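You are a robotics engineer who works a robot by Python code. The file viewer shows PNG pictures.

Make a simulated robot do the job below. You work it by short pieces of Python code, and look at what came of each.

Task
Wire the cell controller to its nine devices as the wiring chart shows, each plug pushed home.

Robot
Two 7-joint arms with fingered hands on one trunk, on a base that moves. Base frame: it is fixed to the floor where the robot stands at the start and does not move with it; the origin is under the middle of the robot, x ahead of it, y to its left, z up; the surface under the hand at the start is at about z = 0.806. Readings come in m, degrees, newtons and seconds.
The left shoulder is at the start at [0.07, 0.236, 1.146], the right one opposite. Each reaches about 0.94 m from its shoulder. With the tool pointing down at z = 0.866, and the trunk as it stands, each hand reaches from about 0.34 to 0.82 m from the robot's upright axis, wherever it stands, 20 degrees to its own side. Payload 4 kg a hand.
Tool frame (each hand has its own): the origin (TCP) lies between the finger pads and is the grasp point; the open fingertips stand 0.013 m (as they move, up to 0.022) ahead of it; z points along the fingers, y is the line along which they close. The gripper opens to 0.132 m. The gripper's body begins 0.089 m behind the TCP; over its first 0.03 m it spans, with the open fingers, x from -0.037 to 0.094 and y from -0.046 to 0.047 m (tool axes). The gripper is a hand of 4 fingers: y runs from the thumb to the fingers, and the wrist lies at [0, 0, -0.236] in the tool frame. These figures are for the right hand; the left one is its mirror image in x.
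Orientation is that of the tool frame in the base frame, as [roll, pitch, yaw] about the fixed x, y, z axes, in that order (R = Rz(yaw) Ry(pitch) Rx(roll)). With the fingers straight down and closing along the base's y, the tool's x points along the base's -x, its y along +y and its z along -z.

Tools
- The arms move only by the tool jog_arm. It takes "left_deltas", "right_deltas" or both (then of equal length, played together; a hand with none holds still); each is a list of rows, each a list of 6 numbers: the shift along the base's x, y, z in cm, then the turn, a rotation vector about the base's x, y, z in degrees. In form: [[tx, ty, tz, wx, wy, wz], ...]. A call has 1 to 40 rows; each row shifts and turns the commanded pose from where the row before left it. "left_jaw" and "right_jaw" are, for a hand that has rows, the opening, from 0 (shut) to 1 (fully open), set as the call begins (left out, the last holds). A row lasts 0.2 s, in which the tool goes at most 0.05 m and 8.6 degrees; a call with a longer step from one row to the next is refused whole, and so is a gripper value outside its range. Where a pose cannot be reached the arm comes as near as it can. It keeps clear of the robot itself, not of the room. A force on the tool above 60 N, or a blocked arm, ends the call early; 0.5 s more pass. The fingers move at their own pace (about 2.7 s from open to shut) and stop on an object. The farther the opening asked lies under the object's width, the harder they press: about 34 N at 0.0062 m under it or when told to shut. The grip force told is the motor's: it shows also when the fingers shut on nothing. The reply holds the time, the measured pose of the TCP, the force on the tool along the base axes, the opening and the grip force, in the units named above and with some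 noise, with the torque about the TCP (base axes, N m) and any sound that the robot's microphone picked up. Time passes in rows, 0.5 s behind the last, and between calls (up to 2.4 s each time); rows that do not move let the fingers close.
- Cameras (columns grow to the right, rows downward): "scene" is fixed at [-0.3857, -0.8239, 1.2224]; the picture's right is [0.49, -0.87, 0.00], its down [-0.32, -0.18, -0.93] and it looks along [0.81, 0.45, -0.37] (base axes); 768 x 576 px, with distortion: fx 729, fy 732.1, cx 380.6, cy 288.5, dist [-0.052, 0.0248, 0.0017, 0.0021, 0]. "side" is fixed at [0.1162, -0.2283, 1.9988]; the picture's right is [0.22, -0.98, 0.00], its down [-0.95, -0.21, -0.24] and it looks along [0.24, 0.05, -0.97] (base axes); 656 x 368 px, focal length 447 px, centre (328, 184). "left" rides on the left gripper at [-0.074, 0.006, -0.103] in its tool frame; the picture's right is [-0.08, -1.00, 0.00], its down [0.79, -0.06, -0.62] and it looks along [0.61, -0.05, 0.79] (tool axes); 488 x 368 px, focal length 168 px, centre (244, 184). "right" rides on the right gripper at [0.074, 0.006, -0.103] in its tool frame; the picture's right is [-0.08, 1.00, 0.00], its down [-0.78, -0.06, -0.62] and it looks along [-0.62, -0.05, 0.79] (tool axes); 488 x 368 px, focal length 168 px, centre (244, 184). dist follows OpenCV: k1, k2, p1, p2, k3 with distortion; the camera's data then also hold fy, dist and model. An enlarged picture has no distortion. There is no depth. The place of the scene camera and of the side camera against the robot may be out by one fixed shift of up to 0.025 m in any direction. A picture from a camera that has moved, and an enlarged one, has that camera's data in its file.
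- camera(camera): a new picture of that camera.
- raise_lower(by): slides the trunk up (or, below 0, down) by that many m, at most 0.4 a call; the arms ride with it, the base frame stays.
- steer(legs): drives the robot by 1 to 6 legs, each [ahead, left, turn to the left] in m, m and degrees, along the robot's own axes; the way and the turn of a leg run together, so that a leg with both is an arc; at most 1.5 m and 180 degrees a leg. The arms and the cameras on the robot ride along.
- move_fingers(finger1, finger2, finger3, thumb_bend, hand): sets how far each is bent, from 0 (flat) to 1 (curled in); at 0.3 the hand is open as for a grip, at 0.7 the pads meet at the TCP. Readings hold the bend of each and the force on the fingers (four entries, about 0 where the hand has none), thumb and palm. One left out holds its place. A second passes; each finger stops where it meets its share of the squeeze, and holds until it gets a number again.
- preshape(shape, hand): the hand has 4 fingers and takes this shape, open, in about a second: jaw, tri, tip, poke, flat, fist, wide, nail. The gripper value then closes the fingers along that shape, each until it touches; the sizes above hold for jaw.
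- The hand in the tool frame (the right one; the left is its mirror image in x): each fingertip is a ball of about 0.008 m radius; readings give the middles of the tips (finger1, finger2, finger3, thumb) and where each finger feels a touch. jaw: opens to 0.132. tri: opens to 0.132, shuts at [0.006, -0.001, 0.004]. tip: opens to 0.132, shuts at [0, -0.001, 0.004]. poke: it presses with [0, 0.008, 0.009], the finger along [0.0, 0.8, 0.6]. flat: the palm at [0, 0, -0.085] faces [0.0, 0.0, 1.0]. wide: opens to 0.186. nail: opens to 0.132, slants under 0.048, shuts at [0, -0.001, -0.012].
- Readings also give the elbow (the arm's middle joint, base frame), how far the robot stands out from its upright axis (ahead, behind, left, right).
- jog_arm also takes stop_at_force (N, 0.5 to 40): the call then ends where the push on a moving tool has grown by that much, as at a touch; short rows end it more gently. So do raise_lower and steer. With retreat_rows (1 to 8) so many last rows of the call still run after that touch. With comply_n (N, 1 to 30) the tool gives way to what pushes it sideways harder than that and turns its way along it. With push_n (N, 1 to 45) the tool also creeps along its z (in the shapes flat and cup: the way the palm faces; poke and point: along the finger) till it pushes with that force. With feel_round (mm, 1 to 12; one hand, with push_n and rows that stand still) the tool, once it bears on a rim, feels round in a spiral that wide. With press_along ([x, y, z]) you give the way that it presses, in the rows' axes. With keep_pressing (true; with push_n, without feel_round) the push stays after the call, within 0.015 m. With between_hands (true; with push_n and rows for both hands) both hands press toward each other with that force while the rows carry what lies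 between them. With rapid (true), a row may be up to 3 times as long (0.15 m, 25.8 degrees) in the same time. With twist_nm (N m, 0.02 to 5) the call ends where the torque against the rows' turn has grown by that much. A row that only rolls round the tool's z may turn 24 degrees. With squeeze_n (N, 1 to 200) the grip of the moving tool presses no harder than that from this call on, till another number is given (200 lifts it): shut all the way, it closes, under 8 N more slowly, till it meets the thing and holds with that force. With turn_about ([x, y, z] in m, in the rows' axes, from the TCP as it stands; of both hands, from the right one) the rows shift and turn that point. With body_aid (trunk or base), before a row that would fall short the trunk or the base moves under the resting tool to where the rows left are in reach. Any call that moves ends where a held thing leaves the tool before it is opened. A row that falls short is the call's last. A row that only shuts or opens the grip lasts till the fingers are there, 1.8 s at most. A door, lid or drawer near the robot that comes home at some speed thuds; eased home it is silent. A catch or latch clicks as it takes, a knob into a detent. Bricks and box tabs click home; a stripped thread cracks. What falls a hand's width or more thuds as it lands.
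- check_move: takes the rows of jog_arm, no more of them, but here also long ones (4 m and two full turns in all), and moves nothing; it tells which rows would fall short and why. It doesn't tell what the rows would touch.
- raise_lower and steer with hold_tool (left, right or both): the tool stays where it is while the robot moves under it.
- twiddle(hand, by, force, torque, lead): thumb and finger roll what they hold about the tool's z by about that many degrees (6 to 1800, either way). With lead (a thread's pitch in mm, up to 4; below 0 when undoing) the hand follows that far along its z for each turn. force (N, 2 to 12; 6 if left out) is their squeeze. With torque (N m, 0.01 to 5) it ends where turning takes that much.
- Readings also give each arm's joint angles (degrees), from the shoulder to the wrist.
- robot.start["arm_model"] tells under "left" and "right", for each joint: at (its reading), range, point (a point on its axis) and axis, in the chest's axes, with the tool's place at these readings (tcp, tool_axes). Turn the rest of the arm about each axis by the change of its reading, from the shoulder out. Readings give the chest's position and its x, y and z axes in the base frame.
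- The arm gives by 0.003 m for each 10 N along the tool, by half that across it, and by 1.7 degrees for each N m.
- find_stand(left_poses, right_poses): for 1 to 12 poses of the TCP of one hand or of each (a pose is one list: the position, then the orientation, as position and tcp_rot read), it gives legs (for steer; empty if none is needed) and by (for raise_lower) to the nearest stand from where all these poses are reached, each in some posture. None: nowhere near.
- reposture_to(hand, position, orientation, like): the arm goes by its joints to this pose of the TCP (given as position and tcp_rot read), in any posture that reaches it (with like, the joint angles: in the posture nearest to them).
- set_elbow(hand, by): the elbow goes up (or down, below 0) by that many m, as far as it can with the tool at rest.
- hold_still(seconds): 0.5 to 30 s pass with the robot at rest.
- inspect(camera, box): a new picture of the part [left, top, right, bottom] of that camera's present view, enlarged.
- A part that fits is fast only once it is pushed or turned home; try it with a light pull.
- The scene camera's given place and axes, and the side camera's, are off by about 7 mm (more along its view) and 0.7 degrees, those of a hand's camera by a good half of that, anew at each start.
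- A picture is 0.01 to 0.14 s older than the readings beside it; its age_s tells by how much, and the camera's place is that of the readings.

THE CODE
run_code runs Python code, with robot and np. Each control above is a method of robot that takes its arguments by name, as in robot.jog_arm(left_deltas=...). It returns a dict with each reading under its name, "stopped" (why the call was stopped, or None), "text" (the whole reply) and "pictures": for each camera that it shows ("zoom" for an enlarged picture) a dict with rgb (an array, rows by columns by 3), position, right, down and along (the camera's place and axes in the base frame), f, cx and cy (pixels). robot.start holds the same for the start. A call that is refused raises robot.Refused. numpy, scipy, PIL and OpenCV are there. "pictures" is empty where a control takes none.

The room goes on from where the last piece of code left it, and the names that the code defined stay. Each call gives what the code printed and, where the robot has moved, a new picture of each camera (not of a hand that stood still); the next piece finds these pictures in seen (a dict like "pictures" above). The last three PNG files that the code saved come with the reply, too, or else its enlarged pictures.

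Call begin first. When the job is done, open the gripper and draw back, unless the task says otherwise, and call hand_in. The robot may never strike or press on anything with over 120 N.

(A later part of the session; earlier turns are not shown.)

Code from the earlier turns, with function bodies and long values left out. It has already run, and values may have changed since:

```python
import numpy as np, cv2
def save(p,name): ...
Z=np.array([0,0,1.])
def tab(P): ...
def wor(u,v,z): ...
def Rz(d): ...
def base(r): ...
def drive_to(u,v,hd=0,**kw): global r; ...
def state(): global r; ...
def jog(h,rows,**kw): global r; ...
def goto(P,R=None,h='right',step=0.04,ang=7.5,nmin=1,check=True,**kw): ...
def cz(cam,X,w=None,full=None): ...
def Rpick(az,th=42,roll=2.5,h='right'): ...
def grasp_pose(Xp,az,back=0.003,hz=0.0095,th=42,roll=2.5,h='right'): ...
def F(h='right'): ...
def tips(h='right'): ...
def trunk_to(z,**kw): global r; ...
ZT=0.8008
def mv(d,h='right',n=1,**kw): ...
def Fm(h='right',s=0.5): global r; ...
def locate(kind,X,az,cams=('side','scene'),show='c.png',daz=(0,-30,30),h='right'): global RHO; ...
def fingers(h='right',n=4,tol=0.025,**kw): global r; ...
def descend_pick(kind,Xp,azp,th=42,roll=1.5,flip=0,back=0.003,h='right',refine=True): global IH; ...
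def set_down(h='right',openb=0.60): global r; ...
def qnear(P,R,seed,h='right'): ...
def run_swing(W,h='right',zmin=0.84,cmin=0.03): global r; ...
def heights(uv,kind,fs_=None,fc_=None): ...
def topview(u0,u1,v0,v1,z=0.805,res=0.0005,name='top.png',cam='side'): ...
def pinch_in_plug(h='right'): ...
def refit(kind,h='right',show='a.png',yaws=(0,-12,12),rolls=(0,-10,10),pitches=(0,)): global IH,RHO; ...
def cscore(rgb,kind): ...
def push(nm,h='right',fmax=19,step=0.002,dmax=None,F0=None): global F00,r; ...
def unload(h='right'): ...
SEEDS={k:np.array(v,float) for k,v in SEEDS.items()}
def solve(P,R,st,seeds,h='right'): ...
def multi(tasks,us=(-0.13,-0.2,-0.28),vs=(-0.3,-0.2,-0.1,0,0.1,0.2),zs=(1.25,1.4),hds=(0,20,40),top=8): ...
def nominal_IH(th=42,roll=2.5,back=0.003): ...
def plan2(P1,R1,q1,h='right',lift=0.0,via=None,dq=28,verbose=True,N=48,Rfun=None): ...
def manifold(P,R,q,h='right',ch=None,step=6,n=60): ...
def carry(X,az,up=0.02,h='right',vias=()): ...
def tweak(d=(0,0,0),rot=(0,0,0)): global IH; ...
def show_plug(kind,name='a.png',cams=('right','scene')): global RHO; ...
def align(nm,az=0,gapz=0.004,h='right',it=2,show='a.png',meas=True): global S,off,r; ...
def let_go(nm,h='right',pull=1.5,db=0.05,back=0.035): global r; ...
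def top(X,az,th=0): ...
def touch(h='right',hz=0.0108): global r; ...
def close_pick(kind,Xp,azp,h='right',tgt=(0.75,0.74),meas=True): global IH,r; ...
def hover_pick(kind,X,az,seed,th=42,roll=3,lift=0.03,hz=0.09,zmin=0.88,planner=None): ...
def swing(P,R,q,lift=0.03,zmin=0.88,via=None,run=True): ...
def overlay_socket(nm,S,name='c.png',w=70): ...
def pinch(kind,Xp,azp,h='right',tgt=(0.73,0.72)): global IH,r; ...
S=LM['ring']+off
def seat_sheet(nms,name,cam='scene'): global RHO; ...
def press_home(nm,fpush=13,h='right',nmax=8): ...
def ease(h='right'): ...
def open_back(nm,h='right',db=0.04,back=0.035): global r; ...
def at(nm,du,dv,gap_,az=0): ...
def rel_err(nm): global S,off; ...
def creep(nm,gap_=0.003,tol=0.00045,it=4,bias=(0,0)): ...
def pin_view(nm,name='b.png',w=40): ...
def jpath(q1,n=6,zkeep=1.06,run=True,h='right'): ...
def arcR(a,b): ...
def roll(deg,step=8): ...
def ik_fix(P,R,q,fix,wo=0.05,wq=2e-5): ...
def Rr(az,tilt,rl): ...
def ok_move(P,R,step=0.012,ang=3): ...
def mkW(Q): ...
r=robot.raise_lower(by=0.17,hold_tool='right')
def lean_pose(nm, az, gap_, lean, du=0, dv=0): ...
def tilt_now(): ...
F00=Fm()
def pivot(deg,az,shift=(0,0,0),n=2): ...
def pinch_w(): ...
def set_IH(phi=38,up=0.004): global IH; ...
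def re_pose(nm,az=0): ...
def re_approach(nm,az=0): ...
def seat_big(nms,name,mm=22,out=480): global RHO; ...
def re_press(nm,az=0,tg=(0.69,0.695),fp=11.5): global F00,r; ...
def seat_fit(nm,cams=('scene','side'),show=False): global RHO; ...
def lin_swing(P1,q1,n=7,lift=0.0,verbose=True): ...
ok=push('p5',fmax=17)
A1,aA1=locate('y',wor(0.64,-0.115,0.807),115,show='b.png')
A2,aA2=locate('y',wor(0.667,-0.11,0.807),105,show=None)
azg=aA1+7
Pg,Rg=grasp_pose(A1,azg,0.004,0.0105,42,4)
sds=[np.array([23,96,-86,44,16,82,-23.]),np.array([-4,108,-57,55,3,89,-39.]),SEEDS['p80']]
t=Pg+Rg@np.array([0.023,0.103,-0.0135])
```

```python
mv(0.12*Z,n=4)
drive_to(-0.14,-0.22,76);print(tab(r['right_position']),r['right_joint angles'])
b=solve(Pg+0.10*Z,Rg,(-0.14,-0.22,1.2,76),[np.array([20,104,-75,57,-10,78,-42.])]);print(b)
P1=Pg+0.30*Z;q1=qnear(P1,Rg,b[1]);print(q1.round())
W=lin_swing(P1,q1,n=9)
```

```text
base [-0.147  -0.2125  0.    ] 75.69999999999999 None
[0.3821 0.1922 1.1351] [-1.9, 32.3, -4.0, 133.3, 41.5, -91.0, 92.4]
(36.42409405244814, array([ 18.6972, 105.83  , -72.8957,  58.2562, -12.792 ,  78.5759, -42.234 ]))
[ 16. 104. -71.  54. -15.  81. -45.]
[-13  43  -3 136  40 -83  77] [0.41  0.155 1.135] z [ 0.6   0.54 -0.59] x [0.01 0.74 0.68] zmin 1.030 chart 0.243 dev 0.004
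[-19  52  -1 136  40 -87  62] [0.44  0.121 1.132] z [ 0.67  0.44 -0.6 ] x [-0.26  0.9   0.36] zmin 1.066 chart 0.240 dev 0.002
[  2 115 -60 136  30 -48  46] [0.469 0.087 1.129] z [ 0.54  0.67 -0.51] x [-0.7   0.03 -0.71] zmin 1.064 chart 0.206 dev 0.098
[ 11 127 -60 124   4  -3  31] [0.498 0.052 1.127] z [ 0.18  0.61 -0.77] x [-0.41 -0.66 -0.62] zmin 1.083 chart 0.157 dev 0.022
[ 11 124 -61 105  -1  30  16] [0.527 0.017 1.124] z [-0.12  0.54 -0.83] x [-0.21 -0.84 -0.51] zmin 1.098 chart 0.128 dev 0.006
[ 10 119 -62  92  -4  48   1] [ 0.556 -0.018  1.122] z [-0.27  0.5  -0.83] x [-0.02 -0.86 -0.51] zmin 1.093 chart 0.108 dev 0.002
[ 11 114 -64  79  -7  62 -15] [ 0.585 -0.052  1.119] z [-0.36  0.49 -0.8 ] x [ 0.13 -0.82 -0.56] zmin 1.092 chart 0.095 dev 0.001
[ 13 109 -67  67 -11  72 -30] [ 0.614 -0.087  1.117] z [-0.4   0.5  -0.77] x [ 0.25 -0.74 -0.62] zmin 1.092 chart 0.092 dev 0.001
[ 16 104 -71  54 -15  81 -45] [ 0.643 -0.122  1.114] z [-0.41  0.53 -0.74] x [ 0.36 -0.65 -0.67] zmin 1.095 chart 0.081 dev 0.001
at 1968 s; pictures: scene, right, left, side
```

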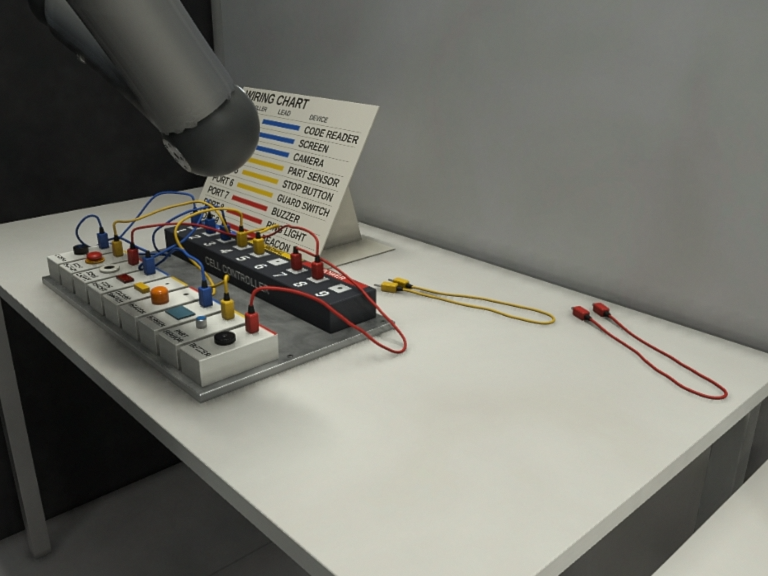

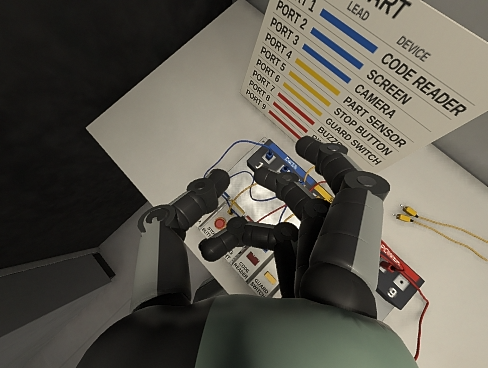

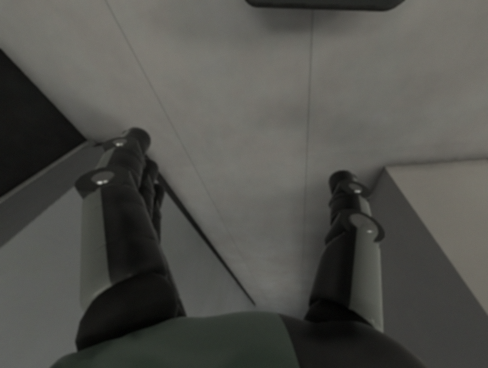

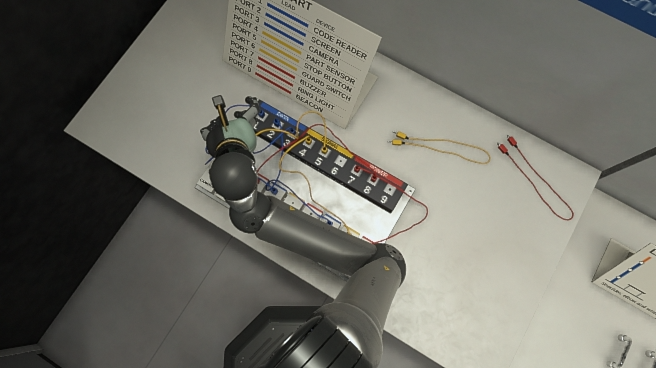

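```python
run_swing(W,zmin=1.0)
fingers(finger1=0,finger3=1.0,finger2=0.61,thumb_bend=0.65)
trunk_to(1.2);print(tab(r['right_position']),r['right_joint angles'])
goto(Pg+0.07*Z,Rg,step=0.015);state()
A1,aA1=locate('y',A1,aA1,cams=('right','scene'),daz=(0,),show='a.png')
A2,aA2=locate('y',A2,aA2,cams=('right','scene'),daz=(0,),show='b.png');print(r['right_fingertips'])
```

```text
swung [19.0, 105.3, -76.6, 56.5, -1.8, 79.9, -34.3] [0.0, 0.0, 0.0, 0.0, 0.0, 0.0]
trunk 1.2002 None
[ 0.6429 -0.1219  0.9082] [18.8, 104.9, -77.8, 55.9, 4.2, 80.2, -29.5]
plug y 2 [ 0.6404 -0.1153  0.8077] 115.8 rms 0.186
plug y 2 [ 0.6651 -0.1159  0.8078] 96.3 rms 0.225
[[0.0229, 0.1035, -0.0125], [-0.0005, 0.0238, 0.0044], [-0.0233, -0.0224, -0.044], [-0.0004, -0.0193, 0.003]]
at 1988 s; pictures: scene, right, left, side, a.png, b.png
```

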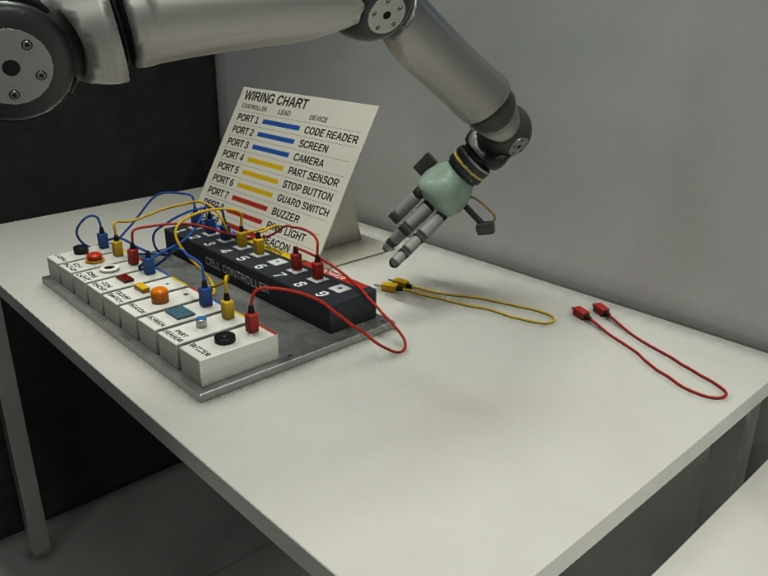

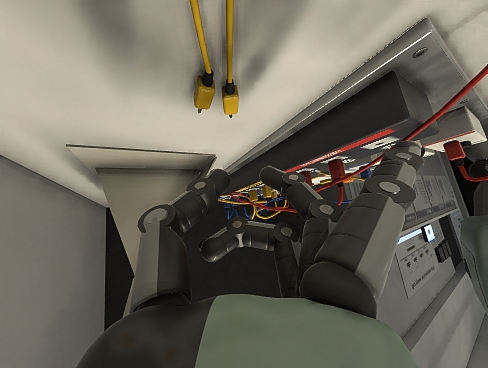

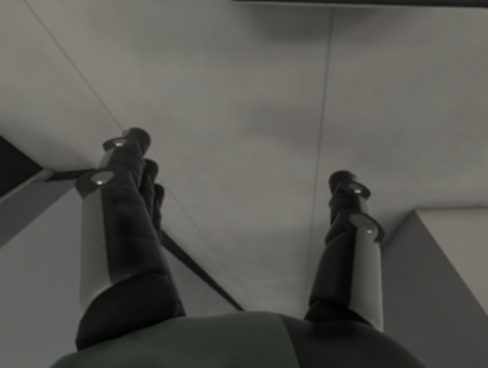

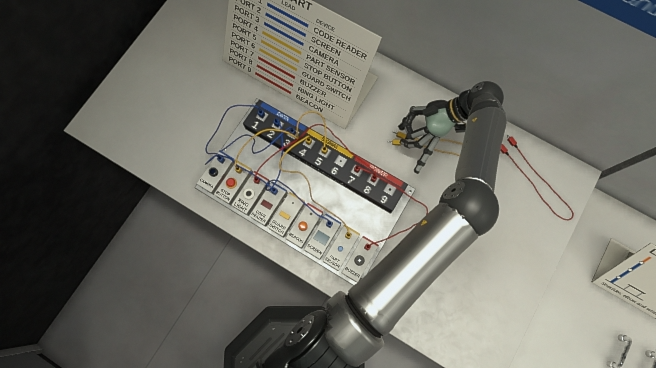

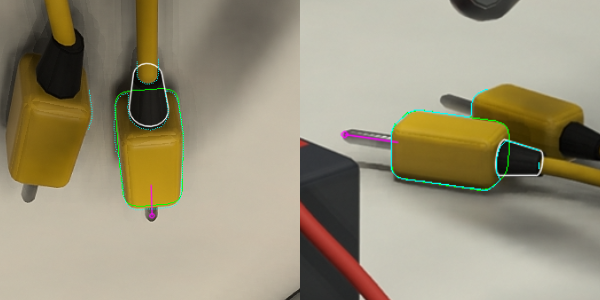

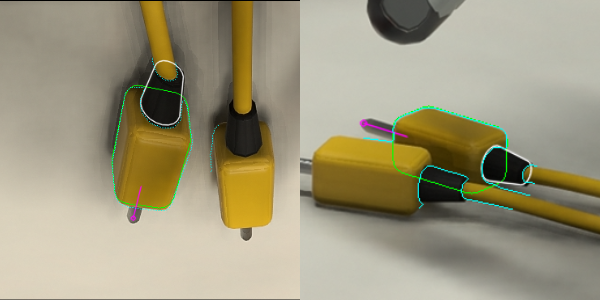

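```python
fingers(finger1=0.62,finger2=0.62,thumb_bend=0.66)
Pg,Rg=grasp_pose(A1,aA1,-0.005,0.0105,0,0)
goto(Pg+0.05*Z,Rg,step=0.012,ang=5);state();print(r['right_joint angles'])
A1,aA1=locate('y',A1,aA1,cams=('right','scene'),daz=(0,),show=None)
Pg,Rg=grasp_pose(A1,aA1,-0.005,0.0105,0,0)
goto(Pg+0.018*Z,Rg,step=0.008,check=False,stop_at_force=3)
save(cz('right',A1,120),'b.png')
goto(Pg+0.003*Z,Rg,step=0.004,check=False,stop_at_force=2.5);print(r['stopped'],F(),r['right_finger forces'],tips('right').round(4))
save(cz('right',A1,120),'a.png')
```

```text
[-20.7, 125.4, -48.1, 86.2, -17.4, 36.3, -27.5]
plug y 2 [ 0.6401 -0.1154  0.808 ] 115.6 rms 0.195
None [ 0.2 -0.6  0.6] [0.1, 0.1, 0.0, 0.1, 0.1, 0.0] [[ 0.6284 -0.14    0.8119]
 [ 0.6183 -0.1197  0.8119]
 [ 0.6474 -0.0802  0.8608]
 [ 0.6527 -0.1034  0.8134]]
at 1996 s; pictures: scene, right, side, b.png, a.png
```

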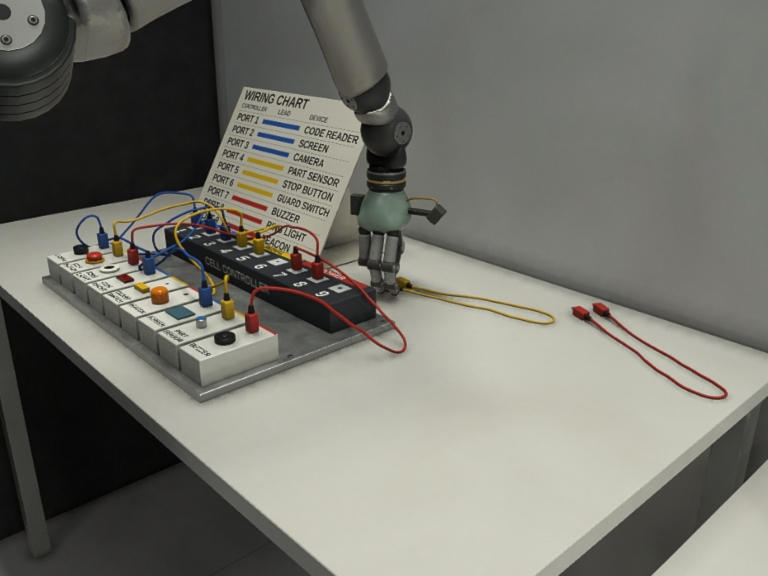

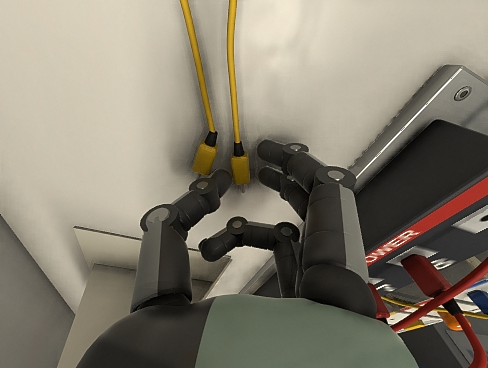

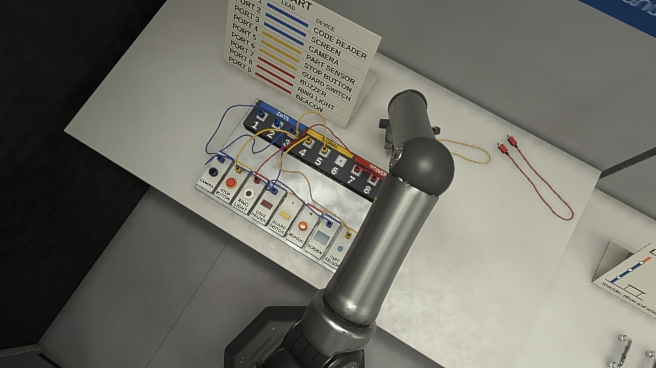

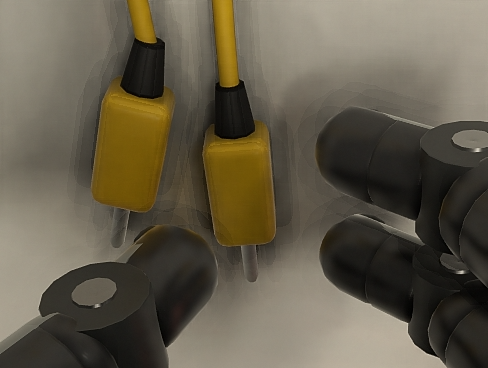

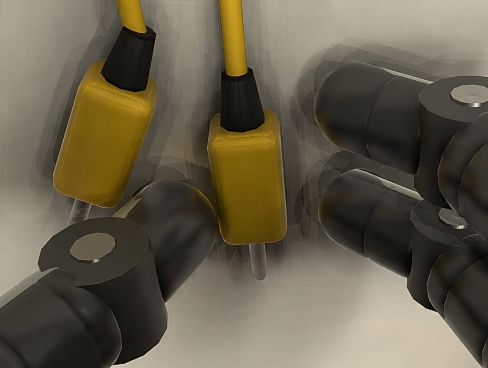

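```python
pinch('y',A1,aA1)
assert min(r['right_finger forces'][1],r['right_finger forces'][4])>3
carry(wor(0.605,-0.245,0.808),140,up=0.025,vias=[(wor(0.622,-0.17,0.808),125,0.025)])
set_down();state()
A1,aA1=locate('y',wor(0.605,-0.245,0.808),140,cams=('right','scene'),show='a.png')
```

```text
touch [ 0.7 -0.1  0.7] [0.0, 0.0, 0.0, 0.1, 0.4, 0.0] [0.009  0.0089 0.0579 0.0105]
grip [0.0, 11.9, 0.1, 0.1, 15.1, 0.1] gap 9.9
carry [ 0.6143 -0.1661  0.8406] [-0.  -0.9  0.3] [0.0, 11.5, 0.0, 0.1, 11.4, 0.0]
carry [ 0.6034 -0.2445  0.8421] [-0.5  0.2 -0.2] [0.0, 11.4, 0.0, 0.1, 11.4, 0.1]
!! stopped in row 6 (right hand): the force on the tool changed by as much as was asked; the commanded pose now lies on the row's line, as far along as the tool got []
plug y 2 [ 0.6019 -0.2426  0.8087] 114.8 rms 0.253
at 2011 s; pictures: scene, right, side, a.png
```

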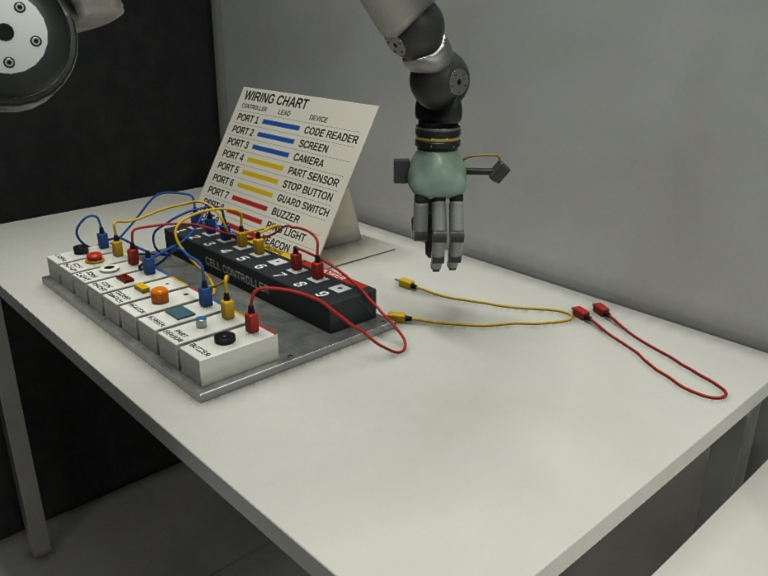

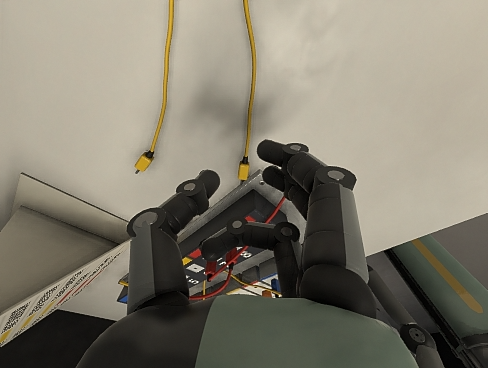

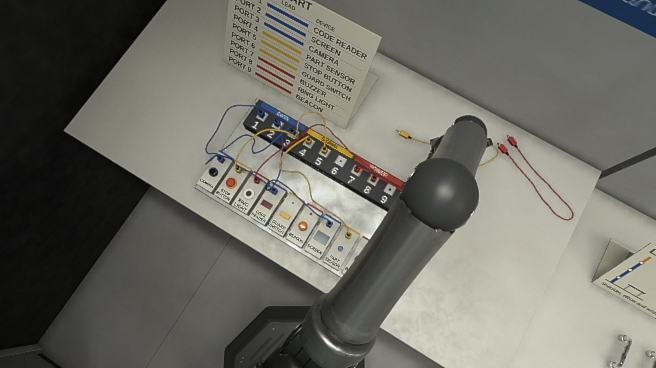

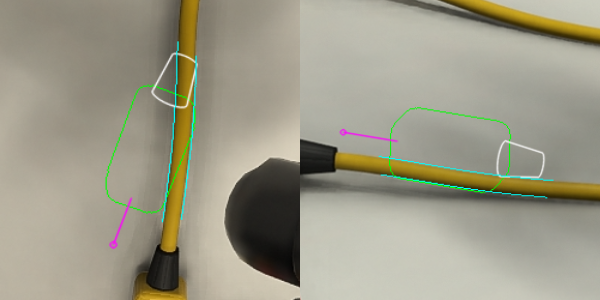

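```python
A1,aA1=locate('y',wor(0.575,-0.212,0.808),133,cams=('right','scene'),show='b.png')
fingers(finger1=0.64,finger2=0.63,thumb_bend=0.64)
Pg,Rg=grasp_pose(A1,aA1,0.004,0.0105,0,0)
print('tips',[tab(Pg+Rg@np.array(t)).round(3) for t in r['right_fingertips']])
goto(Pg+0.06*Z,Rg,step=0.012,ang=5,stop_at_force=3);state()
save(cz('right',A1,200),'a.png');save(cz('scene',A1+0.02*Z,128),'c.png')
```

```text
plug y 2 [ 0.566  -0.209   0.8079] 126.8 rms 0.197
tips [array([ 0.567, -0.242,  0.811]), array([ 0.551, -0.225,  0.81 ]), array([ 0.572, -0.181,  0.859]), array([ 0.583, -0.2  ,  0.811])]
at 2015 s; pictures: scene, right, side, b.png, a.png, c.png
```

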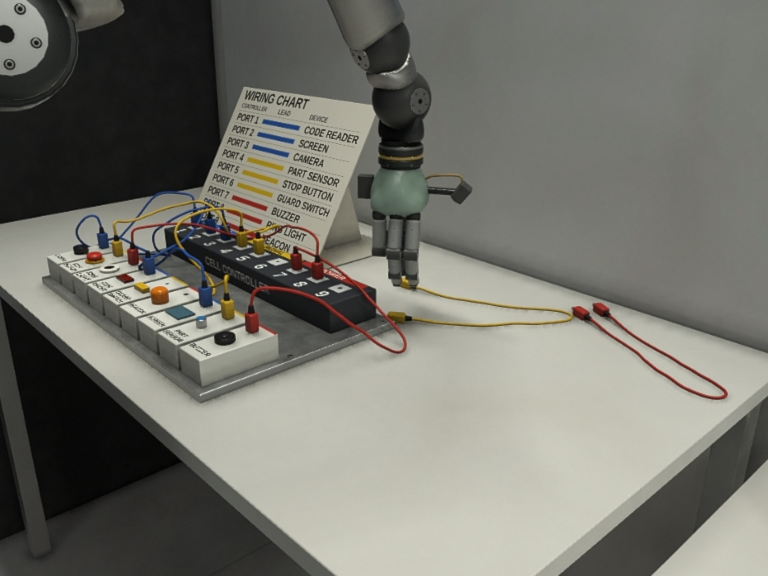

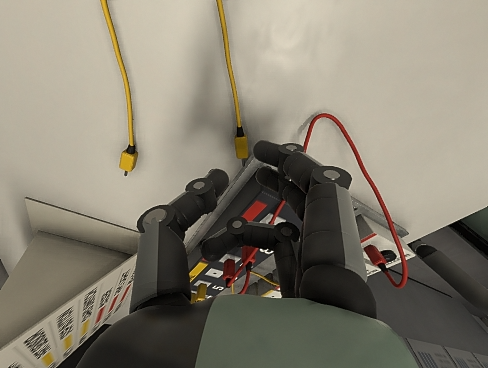

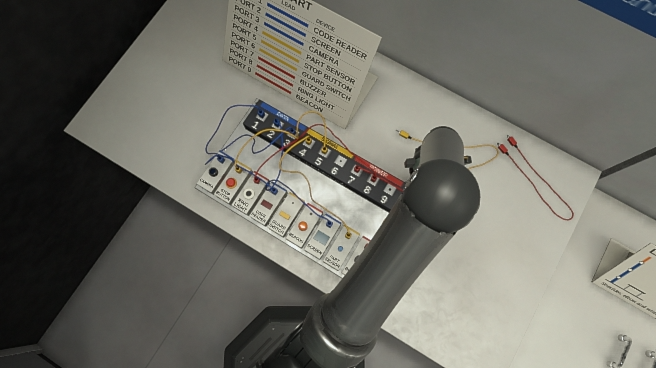

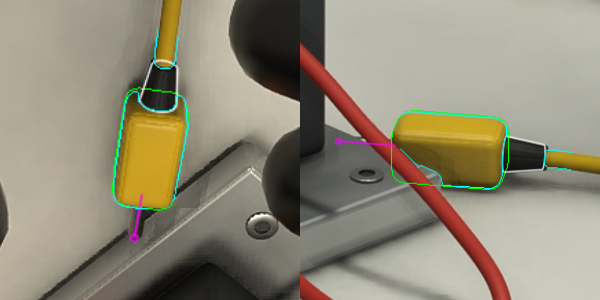

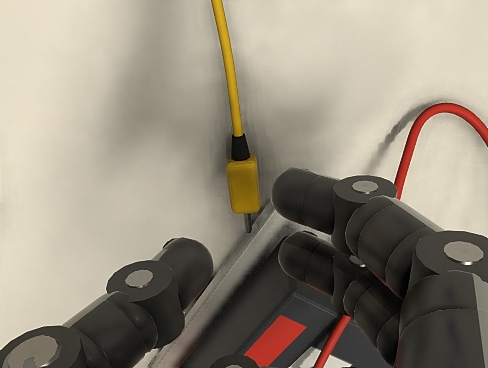

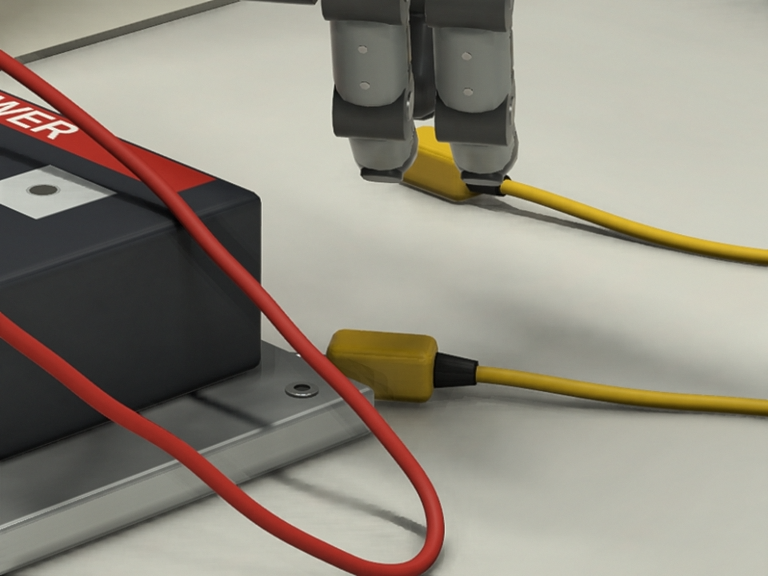

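```python
mv(0.06*Z,n=3)
A2,aA2=locate('y',wor(0.672,-0.127,0.808),85,cams=('right','scene'),show='b.png')
fingers(finger1=0,finger3=1.0,finger2=0.62,thumb_bend=0.63)
Pg,Rg=grasp_pose(A2,aA2,0.004,0.0105,42,4)
print('finger1 tip',tab(Pg+Rg@np.array([0.023,0.103,-0.0135])))
sds=[np.array([20,104,-75,57,-10,78,-42.]),np.array([8,70,-63,43,-3,52,-36.])]
p,h_=base(r);p=tab(p)
o=multi([(Pg,Rg,sds),(Pg+0.09*Z,Rg,sds)],us=(p[0],),vs=(p[1],),zs=(1.2,),hds=(h_+18.4,60),top=10)
```

```text
plug y 2 [ 0.6717 -0.122   0.8079] 91.1 rms 0.2
finger1 tip [ 0.5684 -0.1569  0.8162]
40 (np.float64(-0.1470490534715627), np.float64(-0.21247864804049724), 1.2, 60) [32, 84, -54, 57, -44, 43, -46] [-2, 99, -27, 69, -30, 49, -27]
27 (np.float64(-0.1470490534715627), np.float64(-0.21247864804049724), 1.2, 75.69999999999999) [69, 106, -120, 64, -3, 53, -19] [59, 114, -96, 71, -22, 54, -27]
at 2018 s; pictures: scene, right, side, b.png
```

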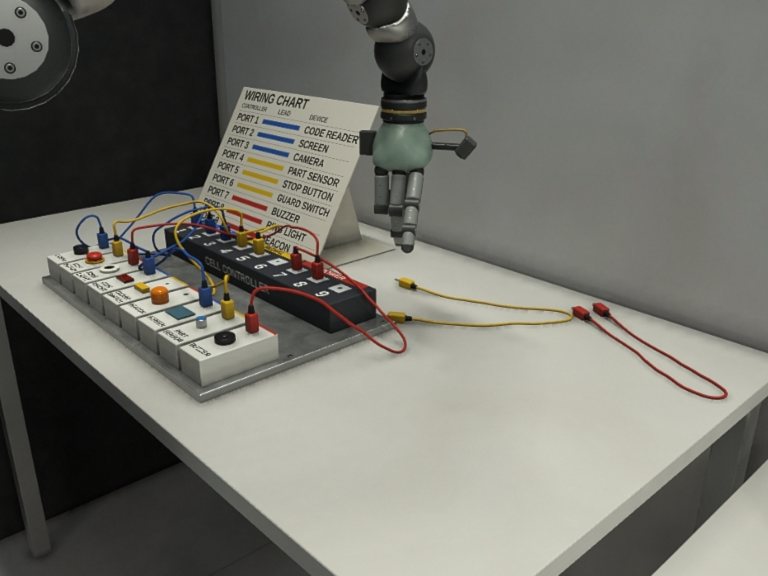

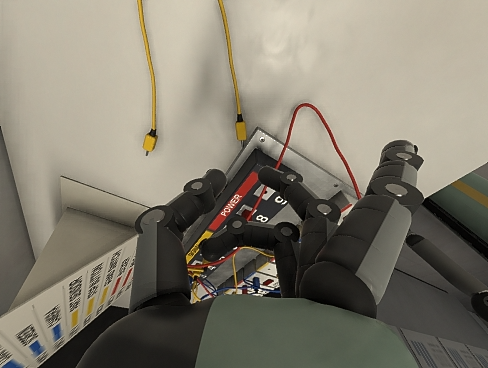

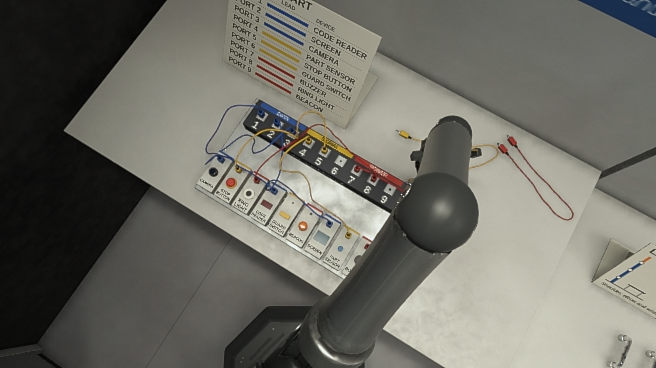

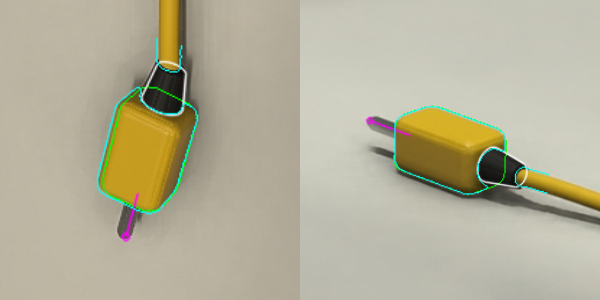

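```python
goto(wor(0.64,-0.16,0.94),None,step=0.02)
drive_to(p[0],p[1],62,hold_tool='right');print(r['right_joint angles'])
goto(Pg+0.085*Z,Rg,step=0.015,ang=5);print(r['right_joint angles']);state()
A2,aA2=locate('y',A2,aA2,cams=('right','scene'),daz=(0,),show='b.png')
Xp,azp=descend_pick('y',A2,aA2,th=42,roll=3.5,back=0.004)
```

```text
base [-0.1492 -0.2131  0.    ] 62.5 None
[-31.1, 140.7, -35.2, 87.2, -11.7, 43.8, -33.0]
[4.5, 105.0, -47.7, 72.8, -6.9, 50.7, -12.3]
plug y 2 [ 0.6728 -0.1209  0.8073] 91.4 rms 0.173
plug y 1 [ 0.6703 -0.1226  0.8079] 91.0 rms 0.175
hand cam shift [-2.4 -1.7  0.5]
down [ 1.1 -0.8  0.1] [0.0, 0.0, 0.0, 0.0, 0.0, 0.1] [0.8175 0.8153 0.8641 0.8133]
at 2030 s; pictures: scene, right, left, side, b.png, a.png
```

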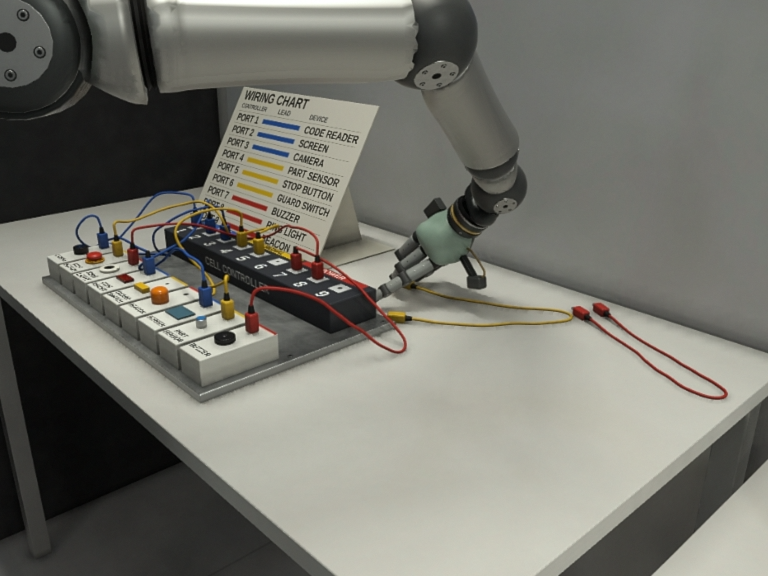

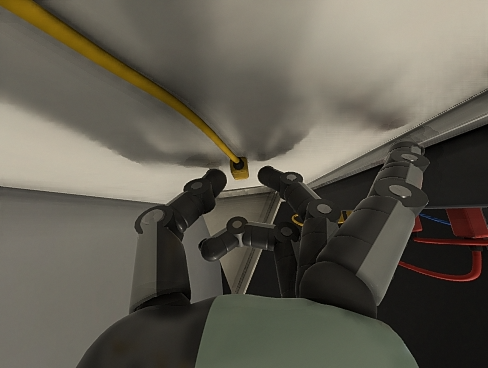

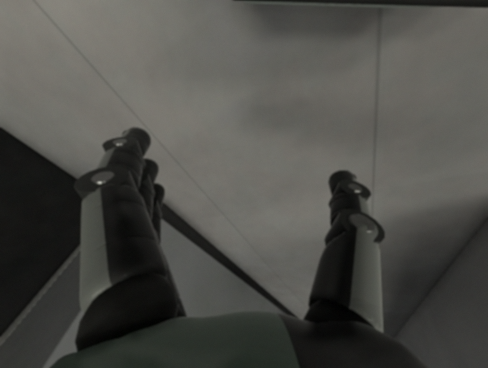

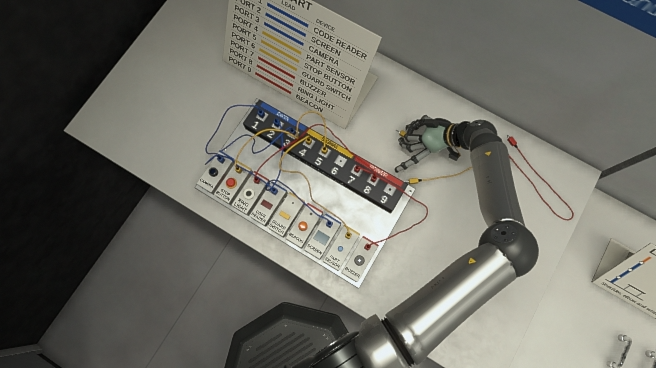

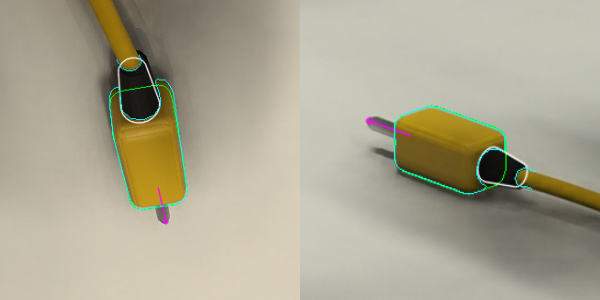

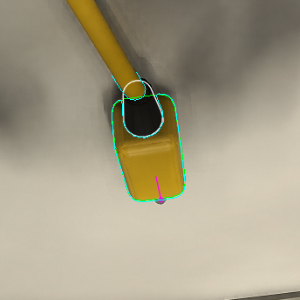

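```python
close_pick('y',Xp,azp);show_plug('y','b.png')
```

```text
touch [-0.4  0.5  4.1] [0.0, 0.1, 0.0, 0.1, 3.5, 0.0] [0.0146 0.0117 0.0617 0.011 ]
closed [0.0, 0.67, 1.0, 0.69] [0.0, 12.5, 0.0, 0.0, 16.6, 0.1] gap 11.3
[0.0, 12.9, 0.0, 0.0, 12.8, 0.0]
fit 1 d [-1.1  0.9  0.1] rot [ 0.6 -0.1  4.5] off [] rms 0.157
in hand [2.9 1.9 8.1] phi 47.4 axis [-0.103  0.995 -0.001]
pinch [-0.4 -1.5  4.6]
at 2036 s; pictures: scene, right, side, a.png, b.png
```

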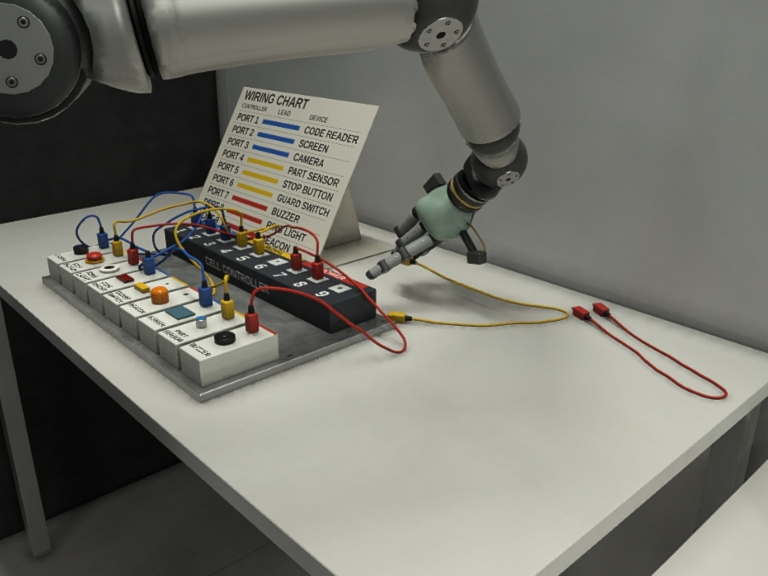

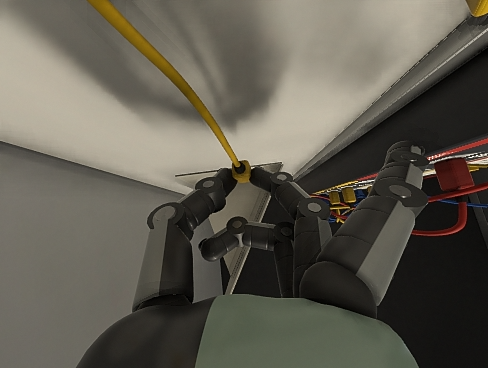

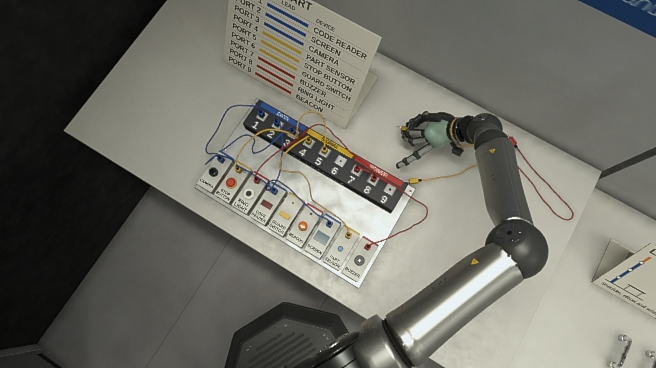

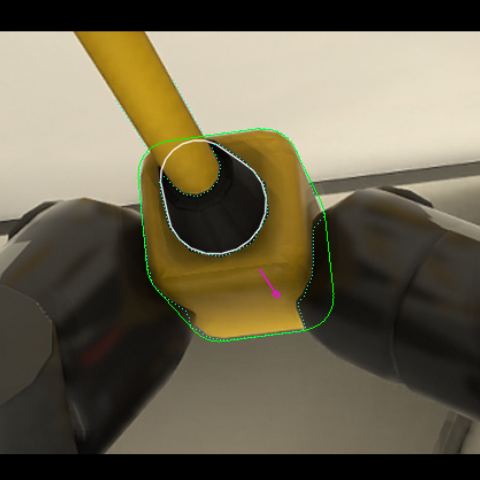

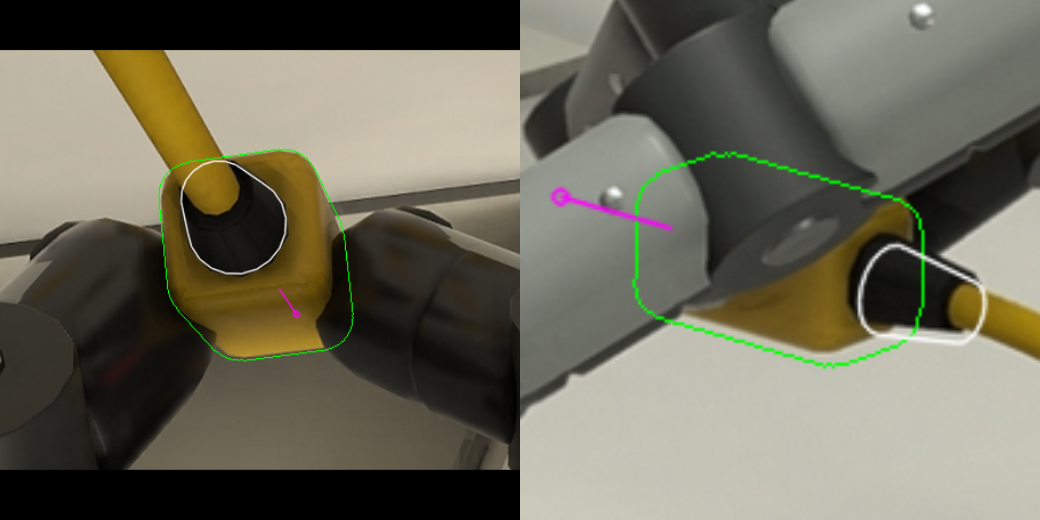

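```python
mv(-0.032*Z,n=4)
jog('right',[[0,0,-0.12,0,0,0]]*10,stop_at_force=1.5);print(tips('right')[:,2]-ZT)
r=robot.move_fingers(hand='right',finger2=0.62,thumb_bend=0.63)
mv(0.03*Z,n=3);state()
A2,aA2=locate('y',Xp,azp,cams=('right','scene'),daz=(0,),show='b.png')
Xp,azp=descend_pick('y',A2,aA2,th=42,roll=3.5,back=0.006,refine=False)
close_pick('y',Xp,azp)
```

```text
!! stopped in row 9 (right hand): the force on the tool changed by as much as was asked; the commanded pose now lies on the row's line, as far along as the tool got []
[0.0154 0.0124 0.0623 0.0118]
plug y 2 [ 0.6699 -0.1206  0.808 ] 99.0 rms 0.156
down [-0.1 -0.  -0.5] [0.1, 0.1, 0.0, 0.1, 0.1, 0.1] [0.8188 0.8154 0.8653 0.8143]
touch [ 0.4 -0.2  2.4] [0.0, 0.1, 0.0, 0.0, 2.3, 0.0] [0.0144 0.0115 0.061  0.0107]
closed [0.0, 0.66, 1.0, 0.69] [0.0, 13.3, 0.0, 0.0, 16.7, 0.1] gap 11.0
[0.0, 13.3, 0.1, 0.0, 13.4, 0.0]
fit 1 d [-1.2 -0.1 -0.9] rot [-0.5  0.1  0.4] off [] rms 0.16
in hand [ 0.2  3.  10.6] phi 48.1 axis [-0.163  0.987 -0.004]
pinch [-3.9 -0.9  3.8]
at 2051 s; pictures: scene, right, side, b.png, a.png
```

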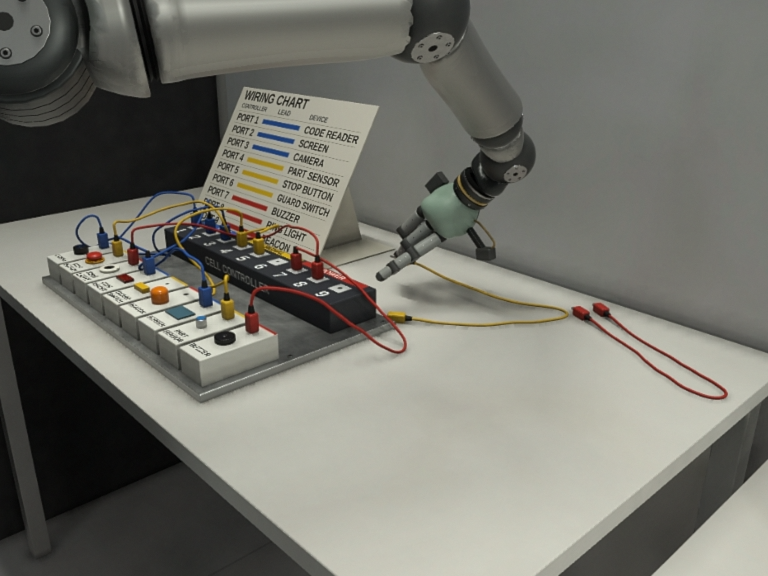

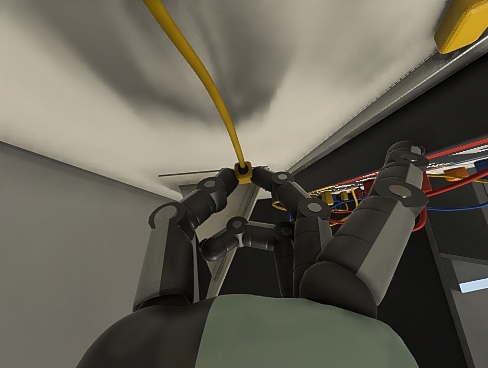

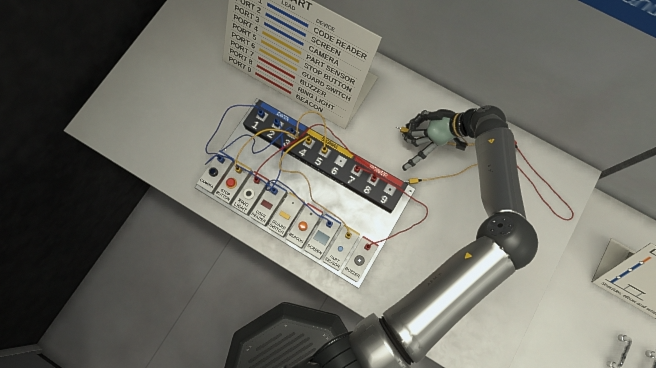

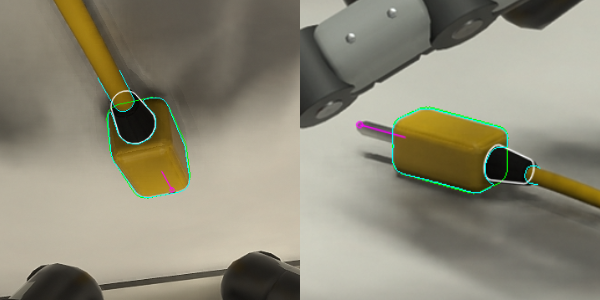

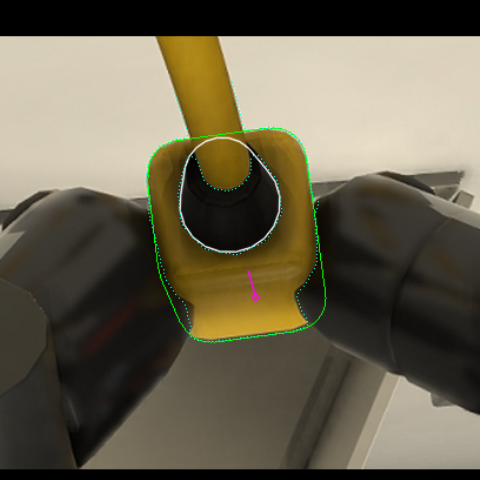

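```python
mv(wor(0,-0.05,0.04)-wor(0,0,0),n=4);fingers(finger1=0.45)
r=robot.raise_lower(by=0.22,stop_at_force=5);print(r['stopped'],tab(r['right_position']),r['right_joint angles'])
P1=wor(0.66,-0.42,1.15);R1=Rpick(45,65,0,'right')
print(ok_move(P1,R1,step=0.01))
goto(P1,R1,step=0.01,ang=3);print(r['right_joint angles'],r['right_finger forces'])
```

```text
None [ 0.6711 -0.1796  1.1161] [10.3, 102.0, -50.5, 63.9, -21.0, 61.4, -32.4]
(True, 'every row is in reach\nright fingertips at the last pose, as now bent (base frame): [[0.466, -0.565, 1.13], [0.491, -0.591, 1.15], [0.475, -0.64, 1.192')
[78.8, 138.2, -119.9, 89.9, 13.0, 30.8, -5.1] [0.0, 12.8, 0.0, 0.0, 12.8, 0.0]
at 2075 s; pictures: scene, right, left, side
```

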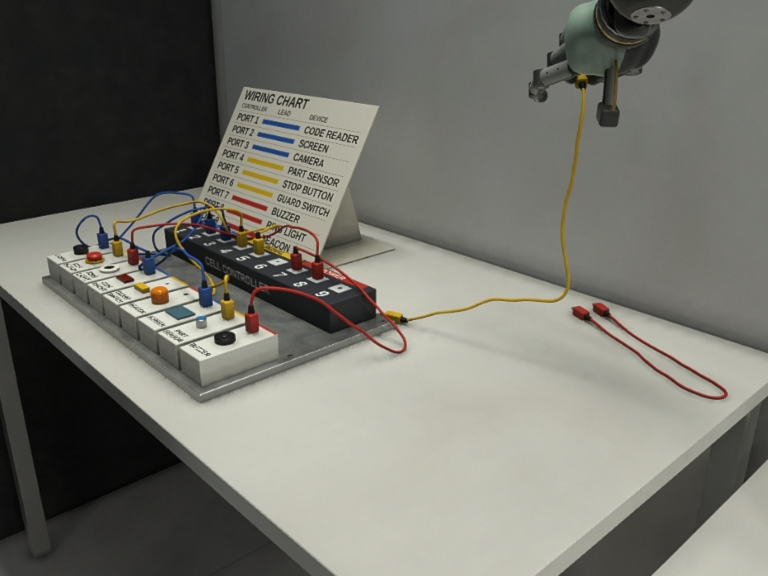

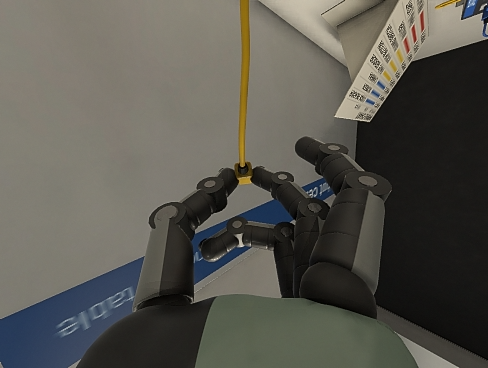

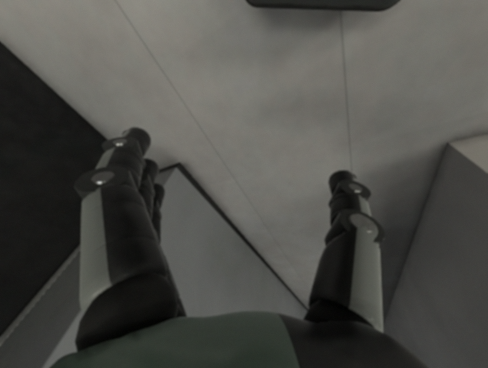

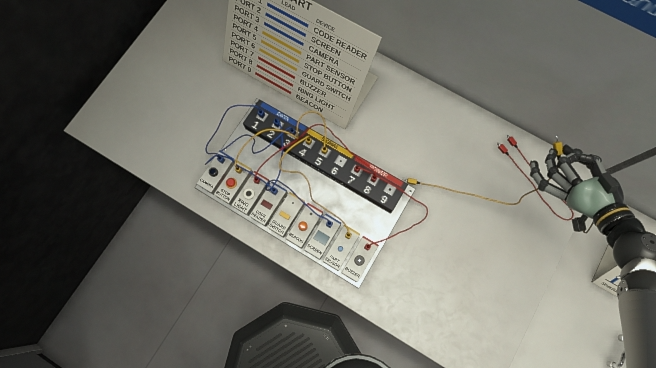

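```python
p,h_=base(r);p=tab(p)
drive_to(-0.15,-0.15,25,hold_tool='right');print(tab(r['right_position']),r['right_joint angles'])
P1=wor(0.65,-0.42,1.36);R1=Rpick(30,95,0,'right')
print(ok_move(P1,R1,step=0.007))
goto(P1,R1,step=0.007,ang=3);print(r['right_joint angles'],r['right_finger forces'])
r=robot.hold_still(seconds=2)
```

```text
base [-0.1497 -0.1531  0.    ] 25.099999999999998 None
[ 0.6586 -0.4225  1.1515] [74.4, 90.2, -99.3, 83.0, -2.0, 25.2, -9.1]
(True, 'every row is in reach\nright fingertips at the last pose, as now bent (base frame): [[0.48, -0.553, 1.339], [0.486, -0.588, 1.362], [0.443, -0.633, 1.3')
[77.6, 101.9, -95.8, 103.9, 22.8, 3.6, -1.3] [0.0, 12.6, 0.1, 0.1, 12.6, 0.1]
at 2092 s; pictures: scene, right, left, side
```

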